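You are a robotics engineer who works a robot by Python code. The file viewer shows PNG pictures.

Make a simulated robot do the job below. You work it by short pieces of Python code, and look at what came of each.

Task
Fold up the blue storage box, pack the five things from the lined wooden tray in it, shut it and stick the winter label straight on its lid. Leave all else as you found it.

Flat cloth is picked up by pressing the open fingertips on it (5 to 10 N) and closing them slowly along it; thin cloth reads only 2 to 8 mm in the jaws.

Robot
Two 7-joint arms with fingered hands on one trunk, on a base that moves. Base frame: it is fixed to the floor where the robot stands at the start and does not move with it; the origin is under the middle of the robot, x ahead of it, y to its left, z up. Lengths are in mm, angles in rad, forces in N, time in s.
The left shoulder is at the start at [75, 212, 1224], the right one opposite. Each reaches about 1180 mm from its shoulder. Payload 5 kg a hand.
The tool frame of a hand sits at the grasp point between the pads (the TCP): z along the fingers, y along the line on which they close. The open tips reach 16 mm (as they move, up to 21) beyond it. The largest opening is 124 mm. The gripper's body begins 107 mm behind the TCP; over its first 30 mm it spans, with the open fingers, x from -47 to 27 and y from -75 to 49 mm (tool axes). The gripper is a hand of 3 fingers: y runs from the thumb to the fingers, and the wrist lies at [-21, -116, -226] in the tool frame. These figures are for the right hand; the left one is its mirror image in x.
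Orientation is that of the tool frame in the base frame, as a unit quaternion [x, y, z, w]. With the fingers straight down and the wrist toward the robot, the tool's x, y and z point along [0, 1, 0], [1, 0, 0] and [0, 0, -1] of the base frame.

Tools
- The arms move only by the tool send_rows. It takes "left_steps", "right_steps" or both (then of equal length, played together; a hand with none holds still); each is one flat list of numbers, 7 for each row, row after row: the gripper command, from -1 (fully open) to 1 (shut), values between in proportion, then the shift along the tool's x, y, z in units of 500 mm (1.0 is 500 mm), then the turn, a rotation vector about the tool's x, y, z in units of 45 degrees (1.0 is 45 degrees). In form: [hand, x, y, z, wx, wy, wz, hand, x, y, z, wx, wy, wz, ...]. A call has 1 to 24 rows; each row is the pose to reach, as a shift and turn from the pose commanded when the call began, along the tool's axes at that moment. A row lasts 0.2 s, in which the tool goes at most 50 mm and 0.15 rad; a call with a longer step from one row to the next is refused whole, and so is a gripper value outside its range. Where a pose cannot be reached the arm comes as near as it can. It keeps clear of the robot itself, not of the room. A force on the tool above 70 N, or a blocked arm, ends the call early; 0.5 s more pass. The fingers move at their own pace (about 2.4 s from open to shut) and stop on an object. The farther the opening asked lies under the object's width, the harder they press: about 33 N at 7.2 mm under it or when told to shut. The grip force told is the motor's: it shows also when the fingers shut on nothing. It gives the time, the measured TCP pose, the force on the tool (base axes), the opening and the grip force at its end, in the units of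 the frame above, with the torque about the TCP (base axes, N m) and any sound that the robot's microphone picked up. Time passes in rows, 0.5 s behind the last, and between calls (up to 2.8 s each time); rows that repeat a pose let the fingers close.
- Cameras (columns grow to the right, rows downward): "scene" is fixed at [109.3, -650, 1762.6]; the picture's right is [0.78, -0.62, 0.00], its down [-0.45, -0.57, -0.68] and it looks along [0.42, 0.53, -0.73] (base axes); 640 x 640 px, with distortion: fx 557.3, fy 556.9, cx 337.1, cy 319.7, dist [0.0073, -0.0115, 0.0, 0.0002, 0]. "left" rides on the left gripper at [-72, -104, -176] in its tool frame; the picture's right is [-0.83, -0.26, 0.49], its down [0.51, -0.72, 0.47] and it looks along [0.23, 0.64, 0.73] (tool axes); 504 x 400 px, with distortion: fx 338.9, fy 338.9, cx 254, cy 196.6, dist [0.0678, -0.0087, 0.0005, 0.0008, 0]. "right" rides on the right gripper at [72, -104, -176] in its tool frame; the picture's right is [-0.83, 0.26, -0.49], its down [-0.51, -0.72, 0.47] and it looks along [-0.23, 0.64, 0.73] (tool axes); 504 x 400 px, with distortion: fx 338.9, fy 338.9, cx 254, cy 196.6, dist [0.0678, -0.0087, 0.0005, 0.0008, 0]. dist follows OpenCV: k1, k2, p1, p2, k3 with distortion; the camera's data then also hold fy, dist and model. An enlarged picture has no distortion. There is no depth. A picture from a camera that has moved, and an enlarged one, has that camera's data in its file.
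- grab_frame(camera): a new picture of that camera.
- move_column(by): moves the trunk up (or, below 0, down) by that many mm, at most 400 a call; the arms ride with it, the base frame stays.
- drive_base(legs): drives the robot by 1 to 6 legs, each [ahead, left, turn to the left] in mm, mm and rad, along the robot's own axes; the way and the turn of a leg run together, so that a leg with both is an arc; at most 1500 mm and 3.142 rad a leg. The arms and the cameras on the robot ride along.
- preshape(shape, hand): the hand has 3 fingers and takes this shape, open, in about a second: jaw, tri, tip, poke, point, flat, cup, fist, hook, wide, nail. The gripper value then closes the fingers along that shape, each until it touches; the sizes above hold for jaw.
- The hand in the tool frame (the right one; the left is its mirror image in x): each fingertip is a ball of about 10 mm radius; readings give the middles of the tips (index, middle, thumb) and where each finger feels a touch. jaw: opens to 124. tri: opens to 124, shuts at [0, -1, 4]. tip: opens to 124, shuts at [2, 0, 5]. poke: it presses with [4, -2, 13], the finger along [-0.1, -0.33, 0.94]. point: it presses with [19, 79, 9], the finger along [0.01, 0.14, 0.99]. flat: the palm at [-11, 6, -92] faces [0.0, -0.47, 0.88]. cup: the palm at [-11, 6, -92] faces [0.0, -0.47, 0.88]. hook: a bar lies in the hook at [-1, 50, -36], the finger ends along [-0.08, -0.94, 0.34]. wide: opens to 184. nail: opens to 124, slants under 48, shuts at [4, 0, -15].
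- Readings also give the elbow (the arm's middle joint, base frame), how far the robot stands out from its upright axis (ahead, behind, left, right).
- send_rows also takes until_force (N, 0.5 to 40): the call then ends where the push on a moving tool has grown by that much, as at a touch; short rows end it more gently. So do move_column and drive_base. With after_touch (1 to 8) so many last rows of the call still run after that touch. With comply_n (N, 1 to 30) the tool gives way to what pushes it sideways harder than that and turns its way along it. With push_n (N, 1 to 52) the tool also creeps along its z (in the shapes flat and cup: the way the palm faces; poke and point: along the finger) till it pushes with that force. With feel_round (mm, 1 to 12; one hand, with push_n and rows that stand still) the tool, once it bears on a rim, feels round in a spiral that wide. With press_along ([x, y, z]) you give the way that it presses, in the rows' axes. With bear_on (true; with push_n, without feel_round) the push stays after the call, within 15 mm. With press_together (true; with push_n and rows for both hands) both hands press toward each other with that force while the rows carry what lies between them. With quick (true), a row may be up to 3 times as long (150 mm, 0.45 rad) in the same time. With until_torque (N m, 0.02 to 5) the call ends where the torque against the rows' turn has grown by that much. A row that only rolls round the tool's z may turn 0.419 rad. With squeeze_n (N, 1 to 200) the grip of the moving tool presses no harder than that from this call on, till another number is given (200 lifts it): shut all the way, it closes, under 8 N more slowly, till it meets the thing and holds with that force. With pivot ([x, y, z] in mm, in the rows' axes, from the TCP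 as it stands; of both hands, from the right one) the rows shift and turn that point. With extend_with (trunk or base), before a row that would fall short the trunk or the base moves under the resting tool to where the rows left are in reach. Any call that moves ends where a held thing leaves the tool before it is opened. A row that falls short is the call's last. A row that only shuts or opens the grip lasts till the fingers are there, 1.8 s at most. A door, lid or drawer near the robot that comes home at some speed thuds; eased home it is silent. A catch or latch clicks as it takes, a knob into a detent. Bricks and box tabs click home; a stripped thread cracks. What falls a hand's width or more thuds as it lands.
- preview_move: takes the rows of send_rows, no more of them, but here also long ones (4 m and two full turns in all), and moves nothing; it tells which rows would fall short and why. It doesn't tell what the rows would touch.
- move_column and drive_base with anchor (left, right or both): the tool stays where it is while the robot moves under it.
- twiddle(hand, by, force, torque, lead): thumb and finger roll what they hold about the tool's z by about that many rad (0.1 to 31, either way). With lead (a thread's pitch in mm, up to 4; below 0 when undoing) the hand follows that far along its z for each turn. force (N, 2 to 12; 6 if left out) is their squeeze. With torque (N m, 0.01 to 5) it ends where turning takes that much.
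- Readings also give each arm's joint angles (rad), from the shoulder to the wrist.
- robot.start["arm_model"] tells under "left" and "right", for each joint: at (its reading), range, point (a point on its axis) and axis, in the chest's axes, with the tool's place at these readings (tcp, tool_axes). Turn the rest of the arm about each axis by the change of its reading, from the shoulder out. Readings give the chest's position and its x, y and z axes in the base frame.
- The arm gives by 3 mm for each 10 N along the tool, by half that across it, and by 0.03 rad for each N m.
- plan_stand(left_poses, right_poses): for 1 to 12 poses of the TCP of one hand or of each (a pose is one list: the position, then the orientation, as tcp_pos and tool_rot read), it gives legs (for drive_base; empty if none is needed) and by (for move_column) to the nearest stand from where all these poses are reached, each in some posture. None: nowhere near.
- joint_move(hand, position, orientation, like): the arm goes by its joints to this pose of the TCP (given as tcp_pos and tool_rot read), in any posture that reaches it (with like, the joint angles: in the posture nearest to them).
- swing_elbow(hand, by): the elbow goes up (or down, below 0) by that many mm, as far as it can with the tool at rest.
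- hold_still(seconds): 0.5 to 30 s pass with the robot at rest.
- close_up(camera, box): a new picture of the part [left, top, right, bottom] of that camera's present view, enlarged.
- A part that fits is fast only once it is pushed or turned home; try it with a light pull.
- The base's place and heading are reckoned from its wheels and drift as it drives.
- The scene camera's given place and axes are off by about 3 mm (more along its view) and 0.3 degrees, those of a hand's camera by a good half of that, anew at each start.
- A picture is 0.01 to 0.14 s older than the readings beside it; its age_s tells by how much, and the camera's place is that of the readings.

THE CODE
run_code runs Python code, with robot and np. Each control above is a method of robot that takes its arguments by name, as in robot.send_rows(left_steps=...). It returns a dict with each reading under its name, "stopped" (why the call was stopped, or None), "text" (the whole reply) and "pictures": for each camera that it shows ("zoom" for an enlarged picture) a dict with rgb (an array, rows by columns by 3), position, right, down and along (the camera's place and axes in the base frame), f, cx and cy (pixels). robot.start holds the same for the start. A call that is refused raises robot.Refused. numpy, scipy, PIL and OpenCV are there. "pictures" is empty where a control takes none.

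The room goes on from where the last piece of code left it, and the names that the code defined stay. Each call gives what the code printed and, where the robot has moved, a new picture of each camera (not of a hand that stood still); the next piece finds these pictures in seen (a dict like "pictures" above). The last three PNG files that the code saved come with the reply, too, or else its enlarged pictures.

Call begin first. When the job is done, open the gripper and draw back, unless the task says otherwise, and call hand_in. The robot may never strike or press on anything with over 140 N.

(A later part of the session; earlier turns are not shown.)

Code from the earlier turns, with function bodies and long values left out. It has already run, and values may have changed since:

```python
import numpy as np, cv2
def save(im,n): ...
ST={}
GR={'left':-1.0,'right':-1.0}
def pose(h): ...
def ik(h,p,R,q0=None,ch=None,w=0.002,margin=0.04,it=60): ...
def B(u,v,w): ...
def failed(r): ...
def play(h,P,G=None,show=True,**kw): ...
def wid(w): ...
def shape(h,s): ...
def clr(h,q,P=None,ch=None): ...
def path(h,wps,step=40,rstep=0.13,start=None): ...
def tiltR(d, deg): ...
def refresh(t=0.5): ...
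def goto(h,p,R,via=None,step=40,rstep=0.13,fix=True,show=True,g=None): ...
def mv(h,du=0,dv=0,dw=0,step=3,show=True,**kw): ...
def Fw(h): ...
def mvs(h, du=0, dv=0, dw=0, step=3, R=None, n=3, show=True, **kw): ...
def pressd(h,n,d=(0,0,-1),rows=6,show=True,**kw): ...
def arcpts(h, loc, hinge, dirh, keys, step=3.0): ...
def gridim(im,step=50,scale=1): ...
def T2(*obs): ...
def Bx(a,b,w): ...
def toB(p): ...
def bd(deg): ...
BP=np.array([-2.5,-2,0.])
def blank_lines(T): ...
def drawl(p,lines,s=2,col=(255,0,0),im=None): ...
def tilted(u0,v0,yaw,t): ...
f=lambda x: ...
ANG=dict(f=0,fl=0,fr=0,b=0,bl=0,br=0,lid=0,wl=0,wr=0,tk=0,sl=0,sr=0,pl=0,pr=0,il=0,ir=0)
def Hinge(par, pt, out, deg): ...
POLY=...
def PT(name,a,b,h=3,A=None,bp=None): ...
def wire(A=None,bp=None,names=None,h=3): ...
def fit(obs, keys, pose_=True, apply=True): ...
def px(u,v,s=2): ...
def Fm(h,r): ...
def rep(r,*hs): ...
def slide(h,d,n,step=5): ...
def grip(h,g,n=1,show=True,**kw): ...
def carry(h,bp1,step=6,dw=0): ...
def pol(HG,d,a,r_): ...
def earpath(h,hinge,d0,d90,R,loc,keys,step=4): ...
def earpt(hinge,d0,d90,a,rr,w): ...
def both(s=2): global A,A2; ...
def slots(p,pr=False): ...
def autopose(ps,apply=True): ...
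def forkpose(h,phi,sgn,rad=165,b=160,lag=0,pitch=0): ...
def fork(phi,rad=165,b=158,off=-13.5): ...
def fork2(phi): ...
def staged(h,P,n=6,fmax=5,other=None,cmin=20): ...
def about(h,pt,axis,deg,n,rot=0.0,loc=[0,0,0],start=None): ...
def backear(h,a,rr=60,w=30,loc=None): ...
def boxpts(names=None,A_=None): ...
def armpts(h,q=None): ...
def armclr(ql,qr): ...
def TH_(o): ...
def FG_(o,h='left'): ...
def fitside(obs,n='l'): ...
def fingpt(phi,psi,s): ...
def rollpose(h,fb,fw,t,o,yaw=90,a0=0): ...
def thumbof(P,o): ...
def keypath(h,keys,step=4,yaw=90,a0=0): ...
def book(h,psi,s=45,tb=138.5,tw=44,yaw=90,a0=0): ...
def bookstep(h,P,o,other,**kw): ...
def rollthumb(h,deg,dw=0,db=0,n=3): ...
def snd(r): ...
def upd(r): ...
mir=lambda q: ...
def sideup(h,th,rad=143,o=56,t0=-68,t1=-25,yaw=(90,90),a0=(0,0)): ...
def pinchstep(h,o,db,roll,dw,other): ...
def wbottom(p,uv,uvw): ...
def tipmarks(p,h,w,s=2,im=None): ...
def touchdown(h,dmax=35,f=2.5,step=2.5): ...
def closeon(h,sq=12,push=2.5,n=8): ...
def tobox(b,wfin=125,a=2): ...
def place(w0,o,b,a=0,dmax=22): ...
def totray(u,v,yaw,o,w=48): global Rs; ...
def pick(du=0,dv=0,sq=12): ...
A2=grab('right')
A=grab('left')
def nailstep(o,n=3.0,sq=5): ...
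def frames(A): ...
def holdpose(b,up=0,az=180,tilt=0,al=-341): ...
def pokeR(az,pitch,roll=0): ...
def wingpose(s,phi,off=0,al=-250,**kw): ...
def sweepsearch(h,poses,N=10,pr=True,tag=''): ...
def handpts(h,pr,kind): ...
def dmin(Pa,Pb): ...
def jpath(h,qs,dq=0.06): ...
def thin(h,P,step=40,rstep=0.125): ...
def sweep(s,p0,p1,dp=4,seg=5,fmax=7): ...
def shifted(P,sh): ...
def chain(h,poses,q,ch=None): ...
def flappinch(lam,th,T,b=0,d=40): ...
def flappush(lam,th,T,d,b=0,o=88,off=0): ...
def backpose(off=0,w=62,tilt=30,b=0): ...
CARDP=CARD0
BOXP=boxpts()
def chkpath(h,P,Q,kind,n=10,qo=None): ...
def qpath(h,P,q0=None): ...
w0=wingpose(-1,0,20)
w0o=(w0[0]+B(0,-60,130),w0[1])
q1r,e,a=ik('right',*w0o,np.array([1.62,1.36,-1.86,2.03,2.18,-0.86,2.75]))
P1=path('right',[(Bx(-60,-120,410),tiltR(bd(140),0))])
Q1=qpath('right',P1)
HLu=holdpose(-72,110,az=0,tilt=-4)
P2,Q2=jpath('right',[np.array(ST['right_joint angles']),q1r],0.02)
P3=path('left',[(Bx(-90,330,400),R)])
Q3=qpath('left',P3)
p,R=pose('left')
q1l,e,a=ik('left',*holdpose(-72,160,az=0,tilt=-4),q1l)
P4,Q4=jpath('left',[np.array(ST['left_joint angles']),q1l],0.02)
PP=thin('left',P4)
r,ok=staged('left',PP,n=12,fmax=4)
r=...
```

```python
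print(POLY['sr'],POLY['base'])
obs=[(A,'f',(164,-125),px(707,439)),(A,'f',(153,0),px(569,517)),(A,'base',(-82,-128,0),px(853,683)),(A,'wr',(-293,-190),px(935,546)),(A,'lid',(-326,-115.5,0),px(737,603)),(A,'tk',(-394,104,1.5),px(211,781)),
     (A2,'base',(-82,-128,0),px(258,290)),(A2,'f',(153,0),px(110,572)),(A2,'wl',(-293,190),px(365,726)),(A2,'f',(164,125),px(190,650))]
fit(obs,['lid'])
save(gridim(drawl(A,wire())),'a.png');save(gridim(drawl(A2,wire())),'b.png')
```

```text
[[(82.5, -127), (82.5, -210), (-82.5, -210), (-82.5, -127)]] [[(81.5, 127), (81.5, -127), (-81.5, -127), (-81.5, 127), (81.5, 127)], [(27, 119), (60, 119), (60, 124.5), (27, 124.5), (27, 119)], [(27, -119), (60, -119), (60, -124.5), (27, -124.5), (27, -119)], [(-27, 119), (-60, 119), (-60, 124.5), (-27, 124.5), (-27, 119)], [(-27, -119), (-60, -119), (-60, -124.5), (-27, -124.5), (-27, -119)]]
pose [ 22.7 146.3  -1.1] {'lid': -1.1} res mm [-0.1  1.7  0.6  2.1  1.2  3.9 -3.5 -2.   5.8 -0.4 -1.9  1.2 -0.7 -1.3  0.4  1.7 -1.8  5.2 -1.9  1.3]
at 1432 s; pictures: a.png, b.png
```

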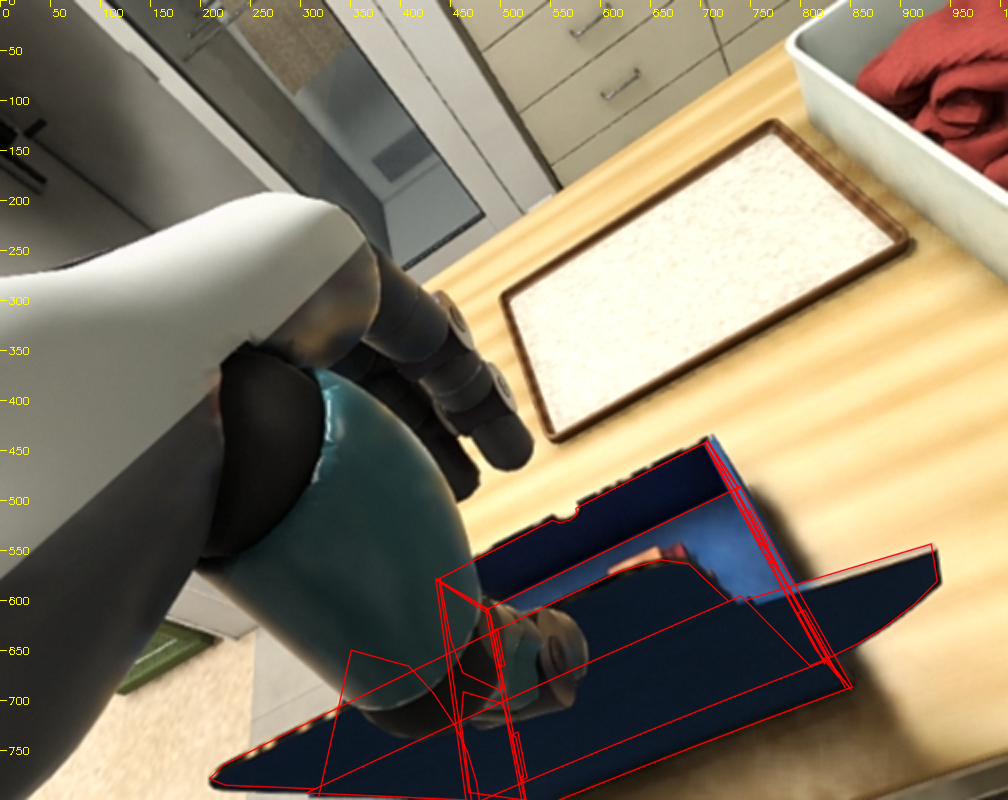

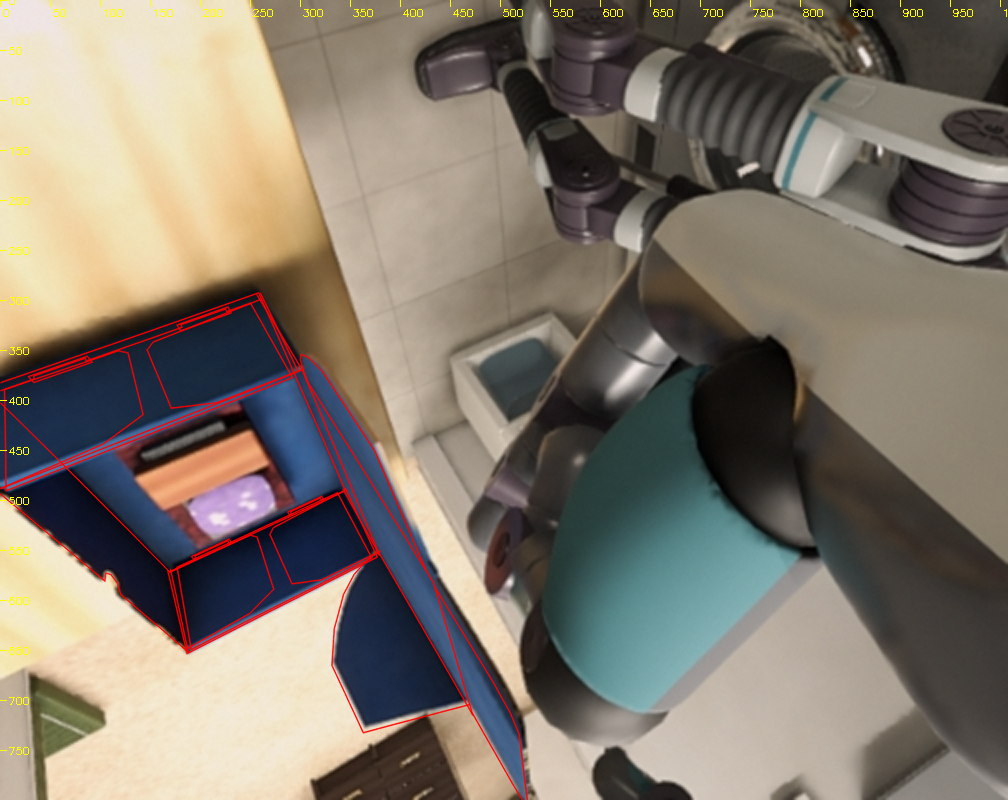

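```python
ANG['wl']=99;LIDP=boxpts(['lid','tk','wl','wr']);BOXP=boxpts()
P=path('left',[holdpose(-72,80,az=0,tilt=4),holdpose(-72,0,az=0,tilt=0)],step=8)
print(holdpose(-72,0,az=0,tilt=-4)[1][:,2].round(3),(PT('tk',-326,0)-PT('tk',-400,0))/74)
HL=holdpose(-72,0,az=0,tilt=-4.5)
P=path('left',[holdpose(-72,80,az=0,tilt=-4.5),HL],step=8)
r,ok=staged('left',P,n=7,fmax=2.5)
if ok:
    r=goto('left',*HL)
    r=grip('left',wid(14),n=2,squeeze_n=30)
    r=grip('left',1.0,n=4,squeeze_n=30)
    r=pressd('left',4,rows=8,bear_on=True)
    w0=wingpose(-1,0,20)
    P=path('right',[(w0[0]+B(0,-25,10),w0[1]),w0],step=15);Q=qpath('right',P);chkpath('right',P,Q,'poke')
    r,ok=staged('right',P,n=5,fmax=2,other='left',cmin=50)
    if ok: r=goto('right',*wingpose(-1,0,6))
both()
```

```text
[ 0.07  0.01 -1.  ] [ 0.08  0.01 -1.  ]
7 / 14 F [ 0.2  0.2 -0.6] []  434
14 / 14 F [-0.  -0.2 -0.5] []  414
left tcp [-99.4 -72.1 264.6] tips [[-64.8, -79.6, 262.4], [-64.1, -56.9, 262.8], [-134.5, -72.1, 258.1]] F [-0.2  0.3  0.1] w 50.6 clr (415, 'cam')
left tcp [-99.3 -72.  264.6] tips [[-84.2, -80.2, 261.0], [-83.5, -56.8, 261.4], [-115.2, -71.7, 260.2]] F [ 0.  -0.1 -0. ] w 13.3 clr (415, 'cam')
  gf 0.0
  > left_touch: [[-6.4, 1.2, 4.0], [16.1, 0.5, 4.1], [1.4, -1.8, 3.3]]
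left tcp [-99.1 -72.1 264.2] tips [[-91.7, -77.7, 261.2], [-91.1, -56.4, 261.3], [-108.9, -71.2, 259.9]] F [0.3 0.1 0.2] w 0.0 clr (415, 'cam')
  gf 29.9
  > left_touch: [[-5.9, 0.6, 3.6], [16.1, 1.0, 3.9], [1.4, -2.0, 2.5]]
left tcp [-100.   -73.4  262.2] tips [[-92.7, -79.1, 259.2], [-92.0, -57.8, 259.3], [-109.8, -72.5, 257.9]] F [0.1 0.1 3.4] w 0.0 clr (414, 'cam')
maxerr 0.3 [ 1.95  1.38 -2.25  2.1   2.22 -0.76  2.72]
right hand-box 8.2 hand-card 82.7 low 128.0 arm-card (95, 'cam') arm-box (86, 'hand') arms (163, 'cam', 'hand') tcp [[-119.0, -239.0, 291.0], [-121.0, -230.0, 264.0], [-123.0, -222.0, 237.0], [-125.0, -213.0, 210.0], [-127.0, -205.0, 183.0], [-128.0, -180.0, 173.0]]
5 / 11 F [-0.1  0.2 -0.4] [] [-0.4  0.3  4.5] 97
10 / 11 F [-0.1  0.3  0.2] [] [-0.1  0.3  4.3] 111
11 / 11 F [ 0.3  0.4 -0.2] [] [-0.1  0.6  4.8] 121
  > left_touch: [[-6.8, 0.4, 4.3], [16.4, 1.0, 4.1], [1.1, -2.0, 3.5]]
right tcp [-112.5 -180.9  173.2] tips [[-108.6, -181.0, 168.7], [-141.7, -221.9, 203.5], [-127.1, -227.4, 188.7]] F [0.1 0.2 0. ] w 0.4 clr (116, 'cam')
at 1447 s; pictures: scene, right, left, a.png, b.png
```

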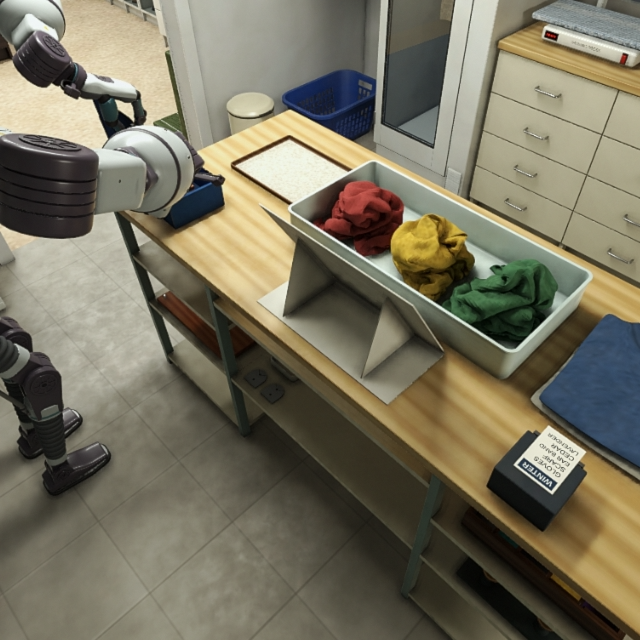

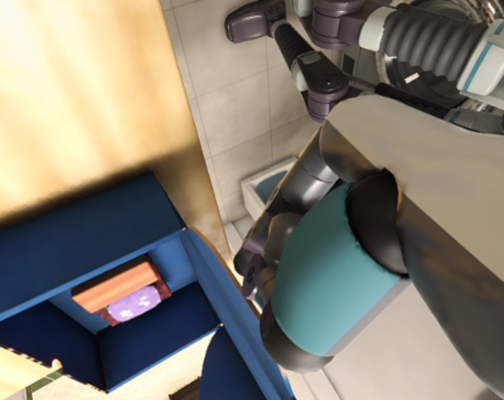

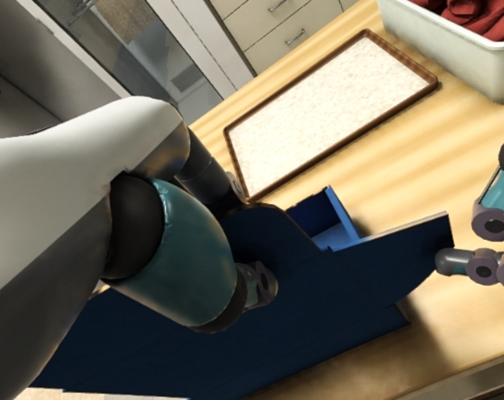

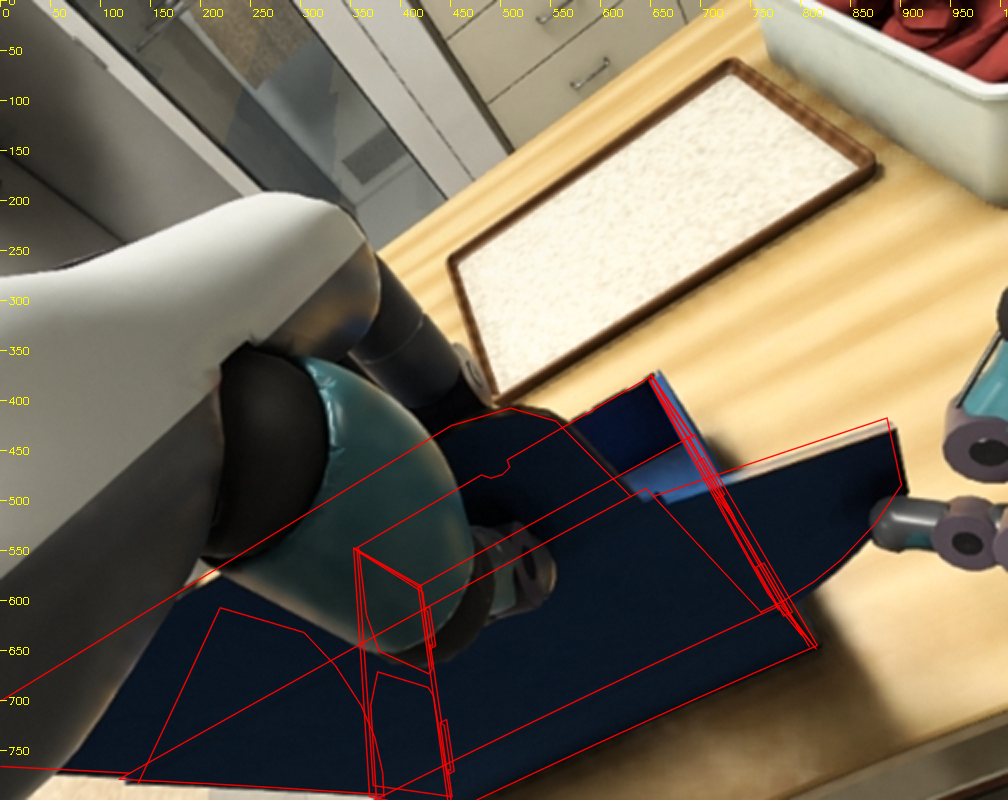

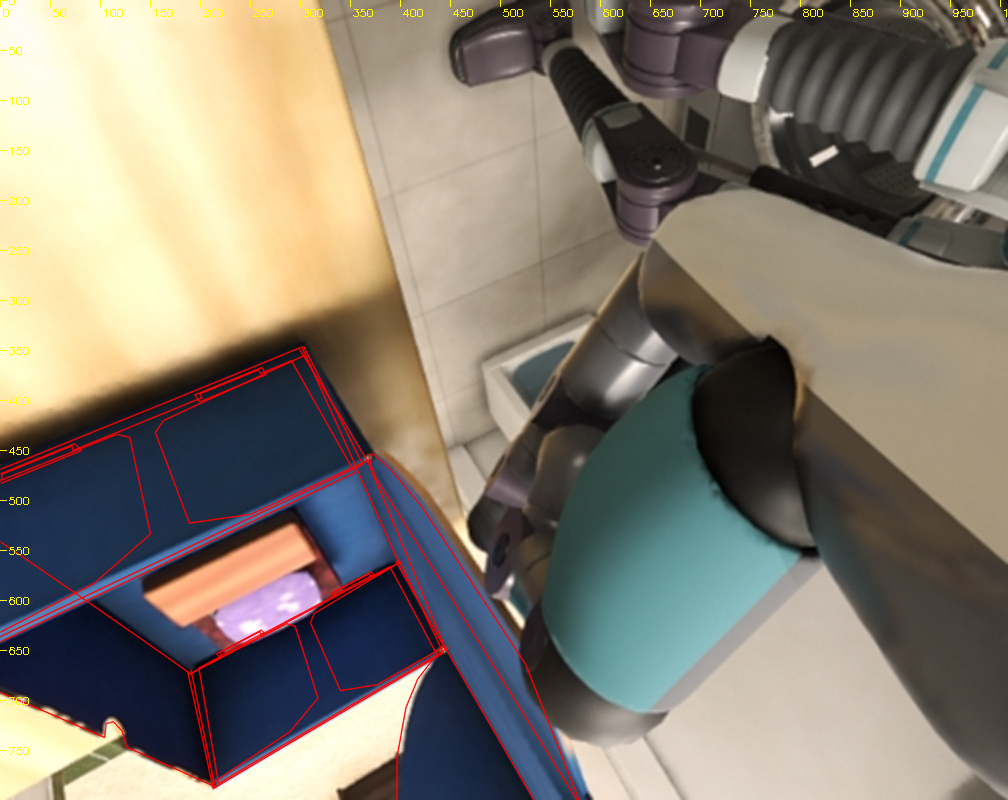

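```python
P=[wingpose(-1,x) for x in range(0,136,5)];Q=qpath('right',P);chkpath('right',P,Q,'poke')
print(min(dmin(handpts('right',x,'poke'),handpts('left',pose('left'),'jaw')) for x in P))
r=sweep(-1,-4,60)
if not failed(r) and np.linalg.norm(Fm('right',r))<5 and clr('right',ST['right_joint angles'])[0]>60: r=sweep(-1,60,122)
ANG['wr']=122;both()
```

```text
maxerr 0.3 [ 1.82  0.85 -2.05  1.61  2.37 -1.35  2.16]
right hand-box 1.6 hand-card 100.5 low 130.0 arm-card (102, 'fore2') arm-box (27, 'hand') arms (136, 'hand', 'hand') tcp [[-108.0, -180.0, 174.0], [-81.0, -177.0, 176.0], [-58.0, -164.0, 178.0], [-42.0, -139.0, 179.0], [-40.0, -116.0, 179.0], [-50.0, -91.0, 179.0]]
31.1
16 F [-1.8  0.  -0.6] hold [1.2 0.  4.7] [-0.03, -0.06, 0.03] [[7.8, -4.8, 8.3], None, None] clr 118
36 F [-1.7 -1.1 -0.4] hold [1.5 1.2 3.5] [-0.02, -0.1, 0.12] [[8.6, -11.3, 6.9], None, None] clr 108
56 F [-0.8 -2.5  0.2] hold [0.4 0.7 4.3] [-0.05, -0.07, 0.11] [[6.6, -5.8, 9.9], None, None] clr 103
60 F [-0.6 -2.2  0.9] hold [0.8 0.4 3.8] [-0.02, -0.09, 0.13] [[4.7, -2.4, 11.2], None, None] clr 100
79 F [-0.9 -2.  -1.4] hold [0.9 0.5 3.8] [-0.02, -0.07, 0.11] [[4.7, -1.6, 12.4], None, None] clr 106
99 F [ 1.  -2.2  0.1] hold [-0.1  1.3  3.5] [-0.02, -0.07, 0.12] [[-3.9, 4.1, 13.4], None, None] clr 119
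118 F [ 0.8 -2.9  0. ] hold [0.2 1.1 3.5] [-0.01, -0.05, 0.12] [[-2.6, 4.8, 14.0], None, None] clr 132
122 F [ 1.6 -2.4 -0.4] hold [-0.7  1.2  3.6] [-0.02, -0.05, 0.11] [[-3.1, 4.3, 14.0], None, None] clr 136
at 1460 s; pictures: scene, right, a.png, b.png
```

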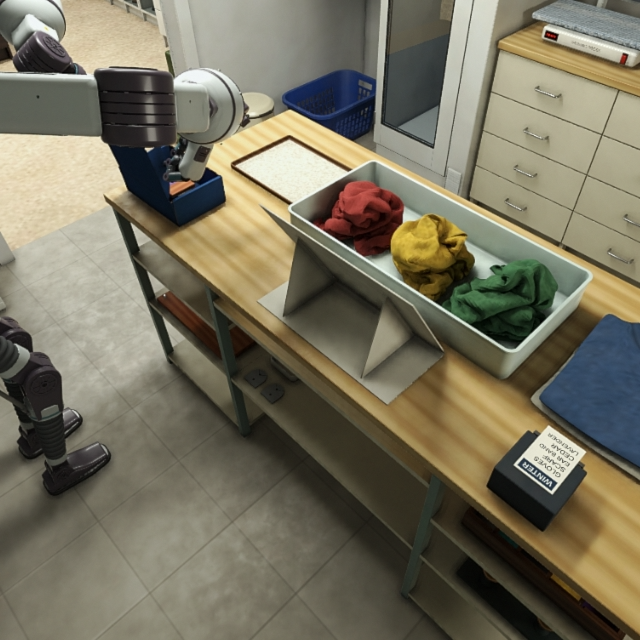

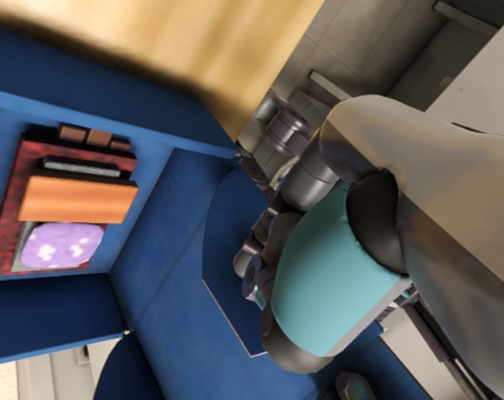

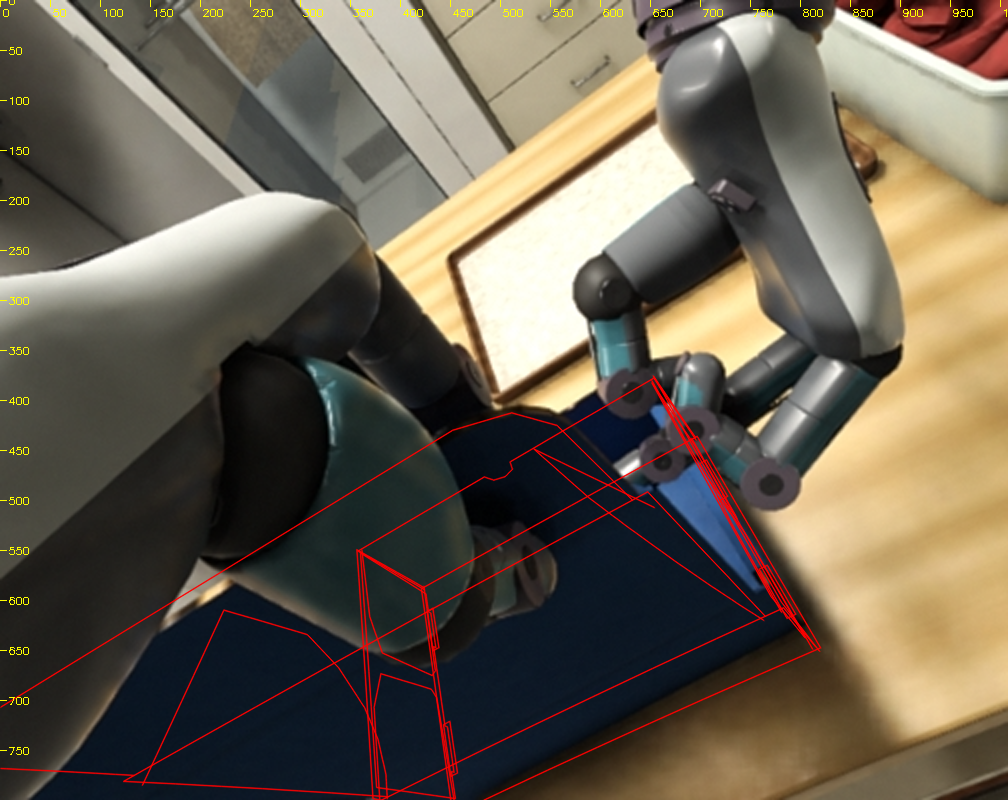

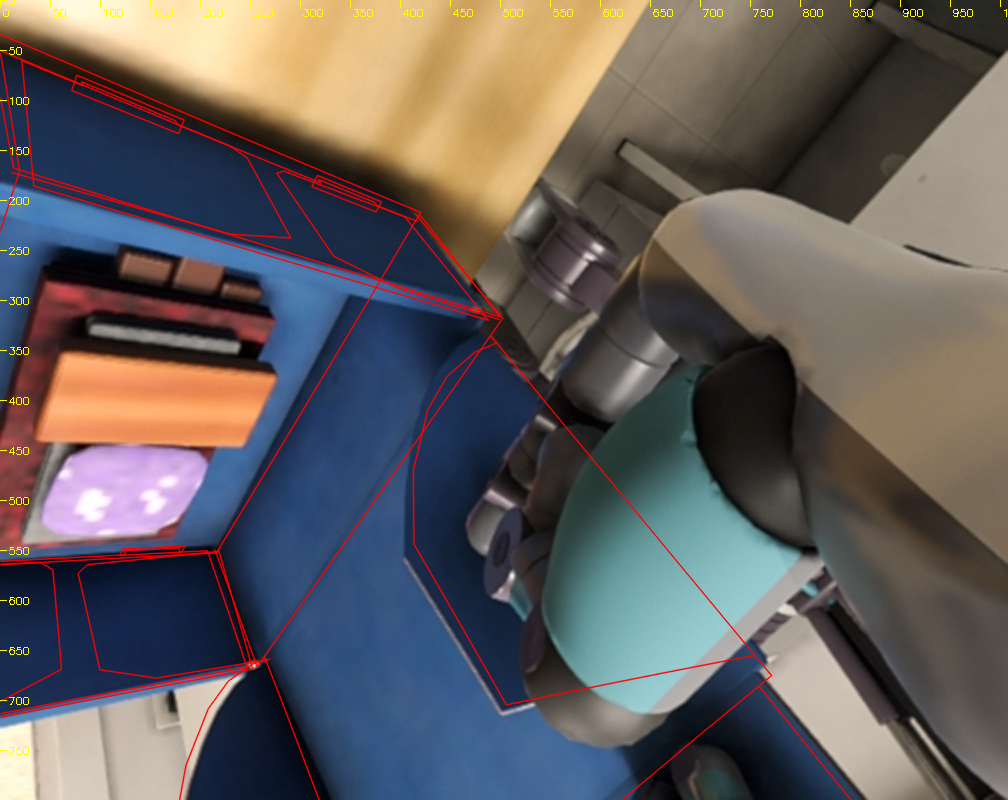

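```python
obs=[(A2,'base',(-82,-128,0),px(400,197)),(A2,'b',(-164,-125,0),px(484,320)),(A2,'b',(-164,122),px(252,662)),(A2,'wr',(-236,-190,0),px(405,558)),(A2,'wr',(-293,-190,0),px(503,712)),(A2,'lid',(-326,-115.5),px(762,671)),(A2,'base',(-80,119),px(218,552)),
 (A,'base',(-82,-128,0),px(800,628))]
BP0=BP.copy();ANG0=dict(ANG)
fit(obs,['lid','wr'])
save(gridim(drawl(A,wire())),'a.png');save(gridim(drawl(A2,wire())),'b.png')
```

```text
pose [ 29.6 152.9   1.7] {'lid': -5.5, 'wr': 118.6} res mm [-2.6  3.1 -1.  -1.4  1.7  2.  -2.3 -2.   1.8  3.3  1.1  1.3 -1.4 -2.5  4.1  0.8]
at 1460 s; pictures: a.png, b.png
```

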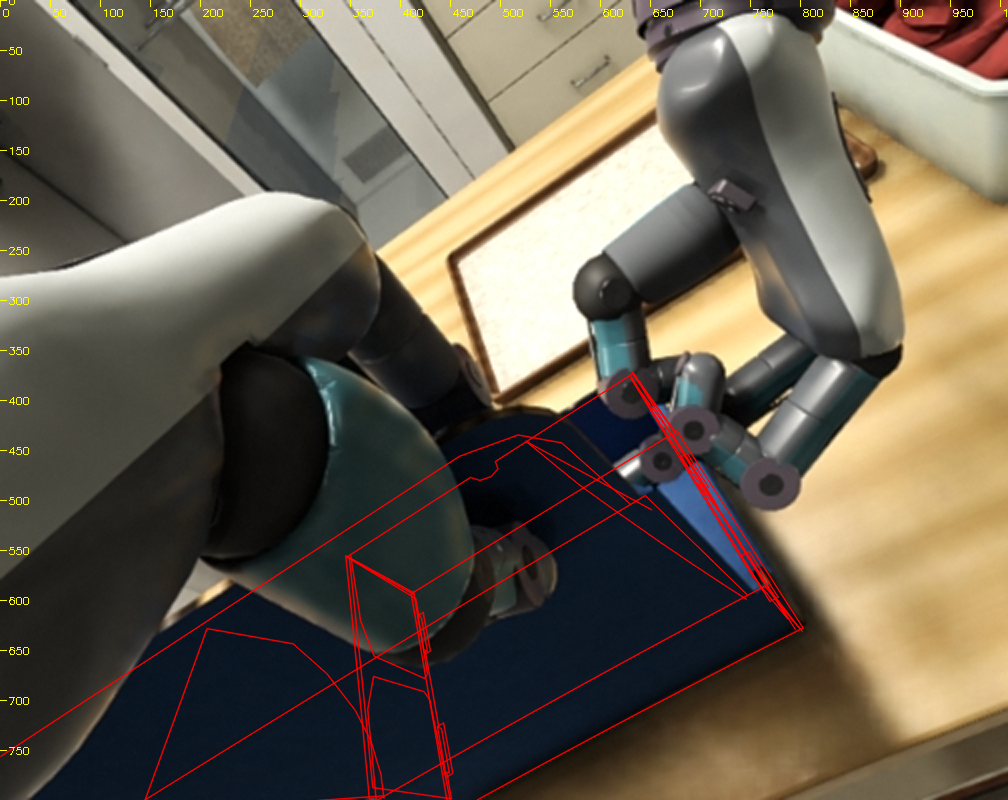

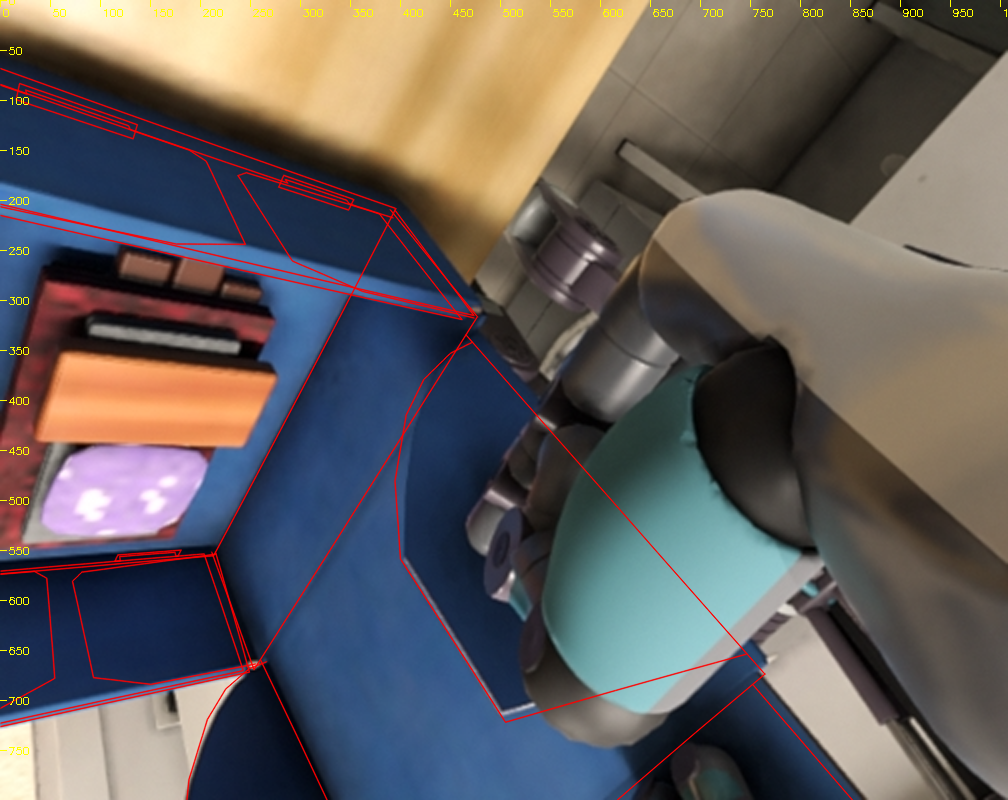

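```python
BP1=BP.copy();ANG1=dict(ANG);BP[:]=BP0;ANG.update(ANG0)
r=sweep(-1,122,135,dp=2,seg=2,fmax=4.8)
r=sweep(-1,135,75,dp=5,seg=4)
p,R=pose('right');r=goto('right',p+B(0,-30,20),R,step=15)
ANG['wr']=95;both()
```

```text
126 F [ 1.6 -1.3  0.4] hold [-0.9  1.5  4. ] [-0.01, -0.09, 0.08] [[-2.1, -1.7, 11.9], None, None] clr 140
129 F [ 1.4 -0.8  0.1] hold [-0.1  1.3  3.5] [0.01, -0.03, 0.08] [[-0.3, -7.8, 10.1], None, None] clr 143
133 F [ 1.7 -1.4  0. ] hold [-0.5  0.9  3.1] [0.02, -0.06, 0.09] [[-1.3, -7.0, 10.0], None, None] clr 145
135 F [ 1.2 -0.9  0.7] hold [-0.6  1.   3.7] [0.0, -0.04, 0.13] [[-1.3, -6.4, 10.6], None, None] clr 148
115 F [ 0.6 -0.8  0.1] hold [-0.2  2.2  3.7] [0.01, -0.05, 0.11] [[-1.2, -6.2, 11.3], None, None] clr 131
95 F [-0.3  0.1  0.2] hold [-0.   0.6  3.3] [0.02, -0.02, 0.08] None clr 115
75 F [-0.3 -0.2 -0.1] hold [0.7 0.9 3.4] [0.0, -0.06, 0.13] None clr 103
  > left_touch: [[-7.8, 1.7, 4.8], [15.5, -0.6, 4.1], [1.3, -2.7, 3.4]]
right tcp [ -43.2 -173.6  199.9] tips [[-40.4, -171.9, 195.2], [-51.3, -223.3, 230.2], [-35.0, -221.6, 216.1]] F [-0.1 -0.6  0.3] w 0.4 clr (107, 'fore2')
at 1470 s; pictures: scene, right, a.png, b.png
```

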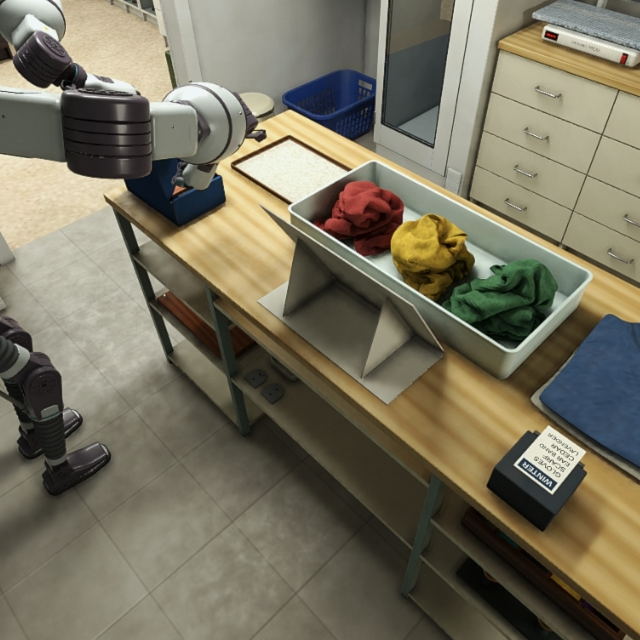

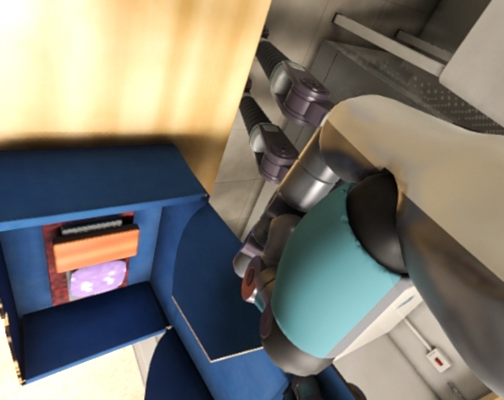

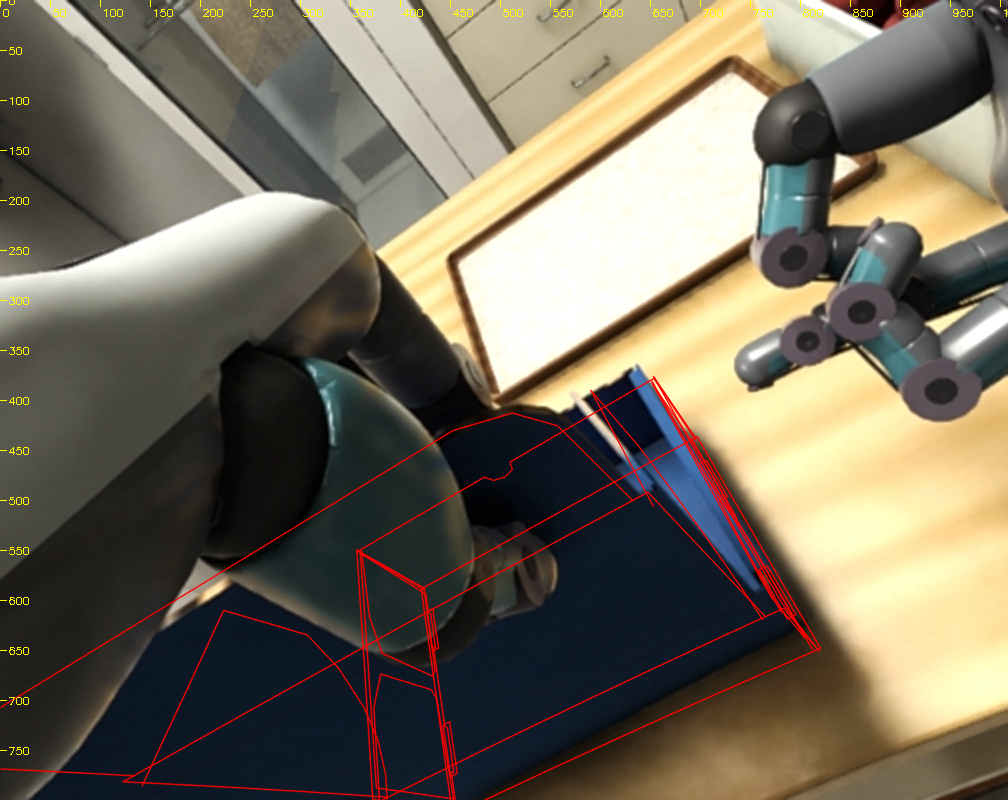

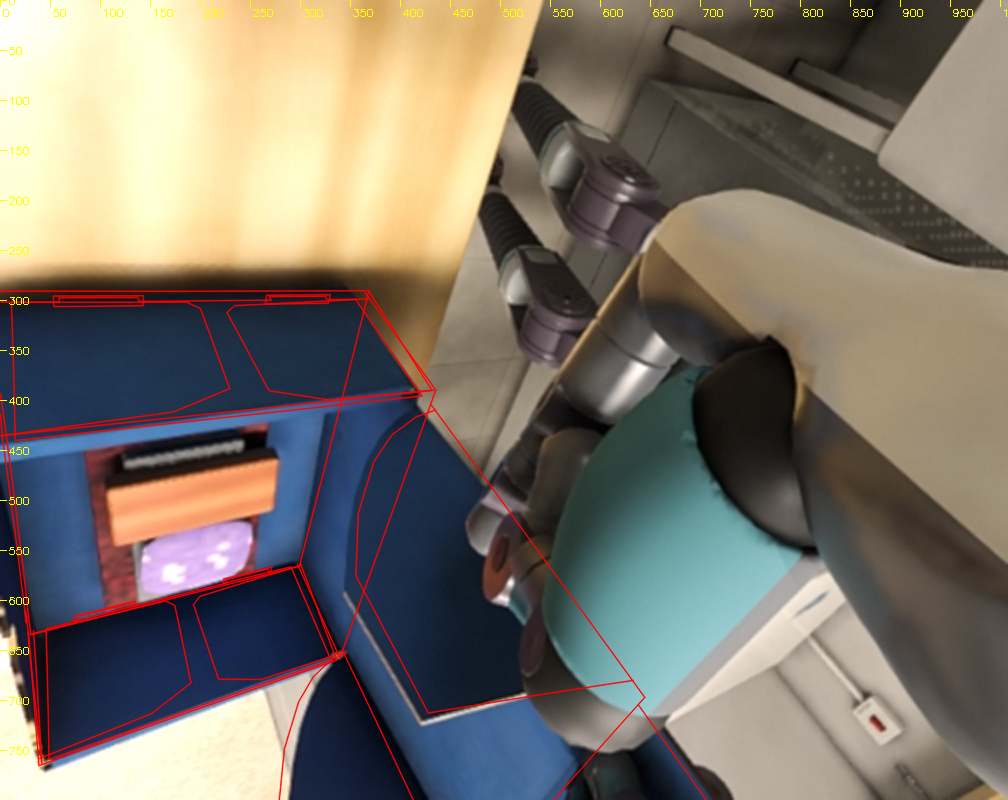

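```python
r=grip('left',wid(50),n=3)
p,R=pose('left');P=path('left',[(p+B(-8,0,105),R),(p+B(-10,75,110),R)],step=12);r,ok=staged('left',P,n=6,fmax=2.5)
p,R=pose('right');r=goto('right',p+B(-20,-40,90),R,step=15)
BP[:]=BP1;ANG['lid']=-3;ANG['wr']=98;both()
```

```text
left tcp [-101.5  -73.   260.8] tips [[-67.5, -81.3, 258.0], [-66.5, -56.6, 257.6], [-136.7, -73.1, 254.7]] F [0.1 0.  1.3] w 50.4 clr (413, 'cam')
  gf 0.1
6 / 16 F [-0.1  0.   0.3] []  437
12 / 16 F [ 0.  -0.1  0.2] []  482
16 / 16 F [-0.3  0.5  0.4] []  521
right tcp [ -62.1 -214.5  289.5] tips [[-59.3, -212.8, 284.8], [-70.1, -264.2, 319.8], [-53.8, -262.5, 305.7]] F [ 0.4 -0.2  0.4] w 0.4 clr (157, 'hand')
at 1480 s; pictures: scene, right, left, a.png, b.png
```

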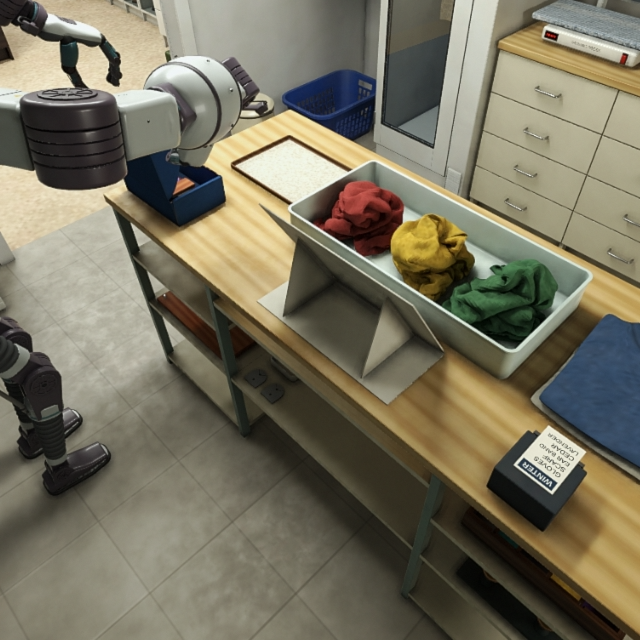

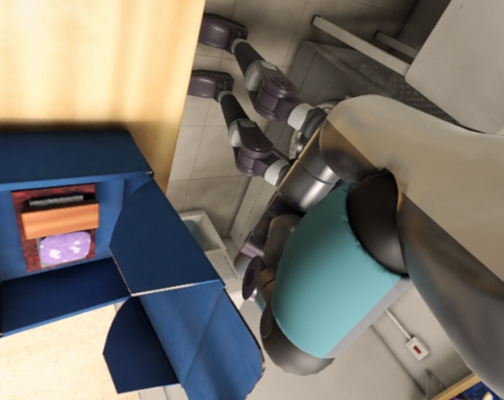

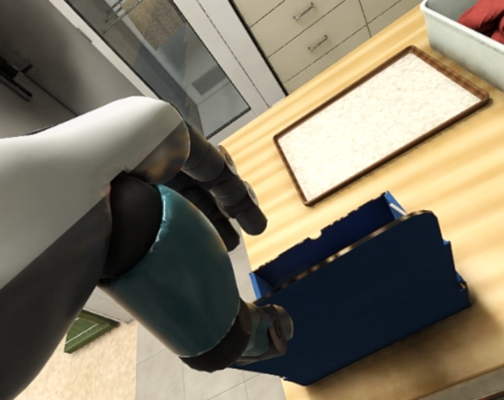

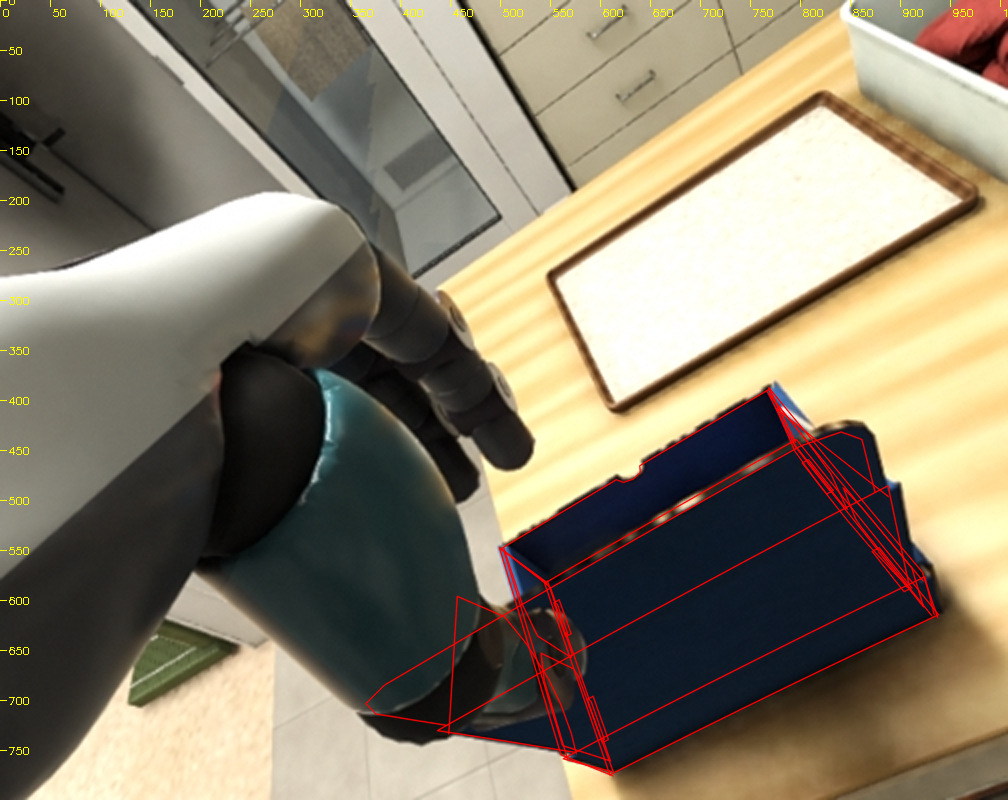

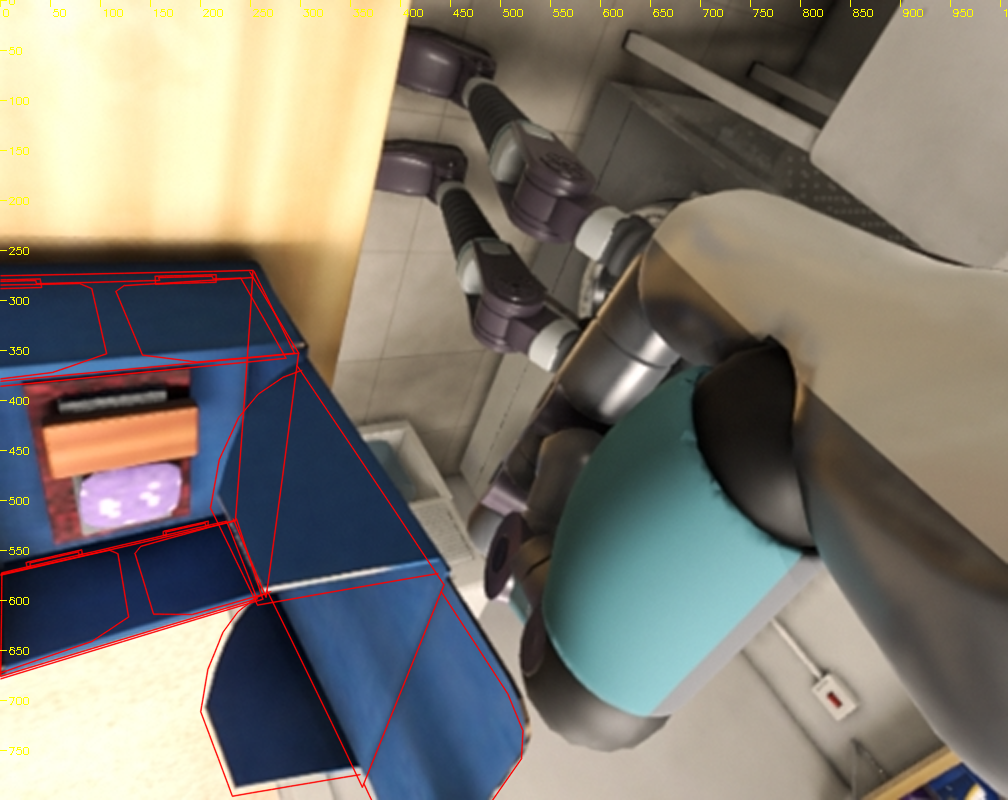

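```python
obs=[(A,'base',(-82,-128,0),px(941,613)),(A,'base',(-82,128,0),px(611,775)),(A,'f',(164,-125),px(772,385)),(A,'f',(153,0),px(630,479)),(A,'f',(164,125),px(503,546)),(A,'lid',(-326,-115.5,0),px(900,486)),(A,'tk',(-394,-104,1.5),px(867,428)),
 (A2,'base',(-82,-128,0),px(253,261)),(A2,'b',(-164,-125,0),px(305,349)),(A2,'lid',(-326,-115.5,0),px(450,572)),(A2,'wr',(-293,-190,1.5),px(263,592)),(A2,'wr',(-236,-190,1.5),px(217,492)),(A2,'wl',(-293,190),px(237,786)),(A2,'wl',(-236,190),px(207,710)),(A2,'b',(-164,122),px(265,594))]
fit(obs,['lid','wr','wl','tk'])
save(gridim(drawl(A,wire())),'a.png');save(gridim(drawl(A2,wire())),'b.png')
```

```text
pose [ 29.6 149.4   2.1] {'lid': -3.7, 'wr': 93.1, 'wl': 101.4, 'tk': -0.3} res mm [ 3.8 -1.   3.5  0.4 -0.3  0.9  4.8 -1.8  0.2  1.4  3.9  2.1 -5.5  4.9 -1.5 -0.4 -1.9 -2.   2.3  2.6 -2.3 -0.8 -5.4  1.1  1.   2.9 -1.7 -3.1  1.8
 -2. ]
at 1480 s; pictures: a.png, b.png
```

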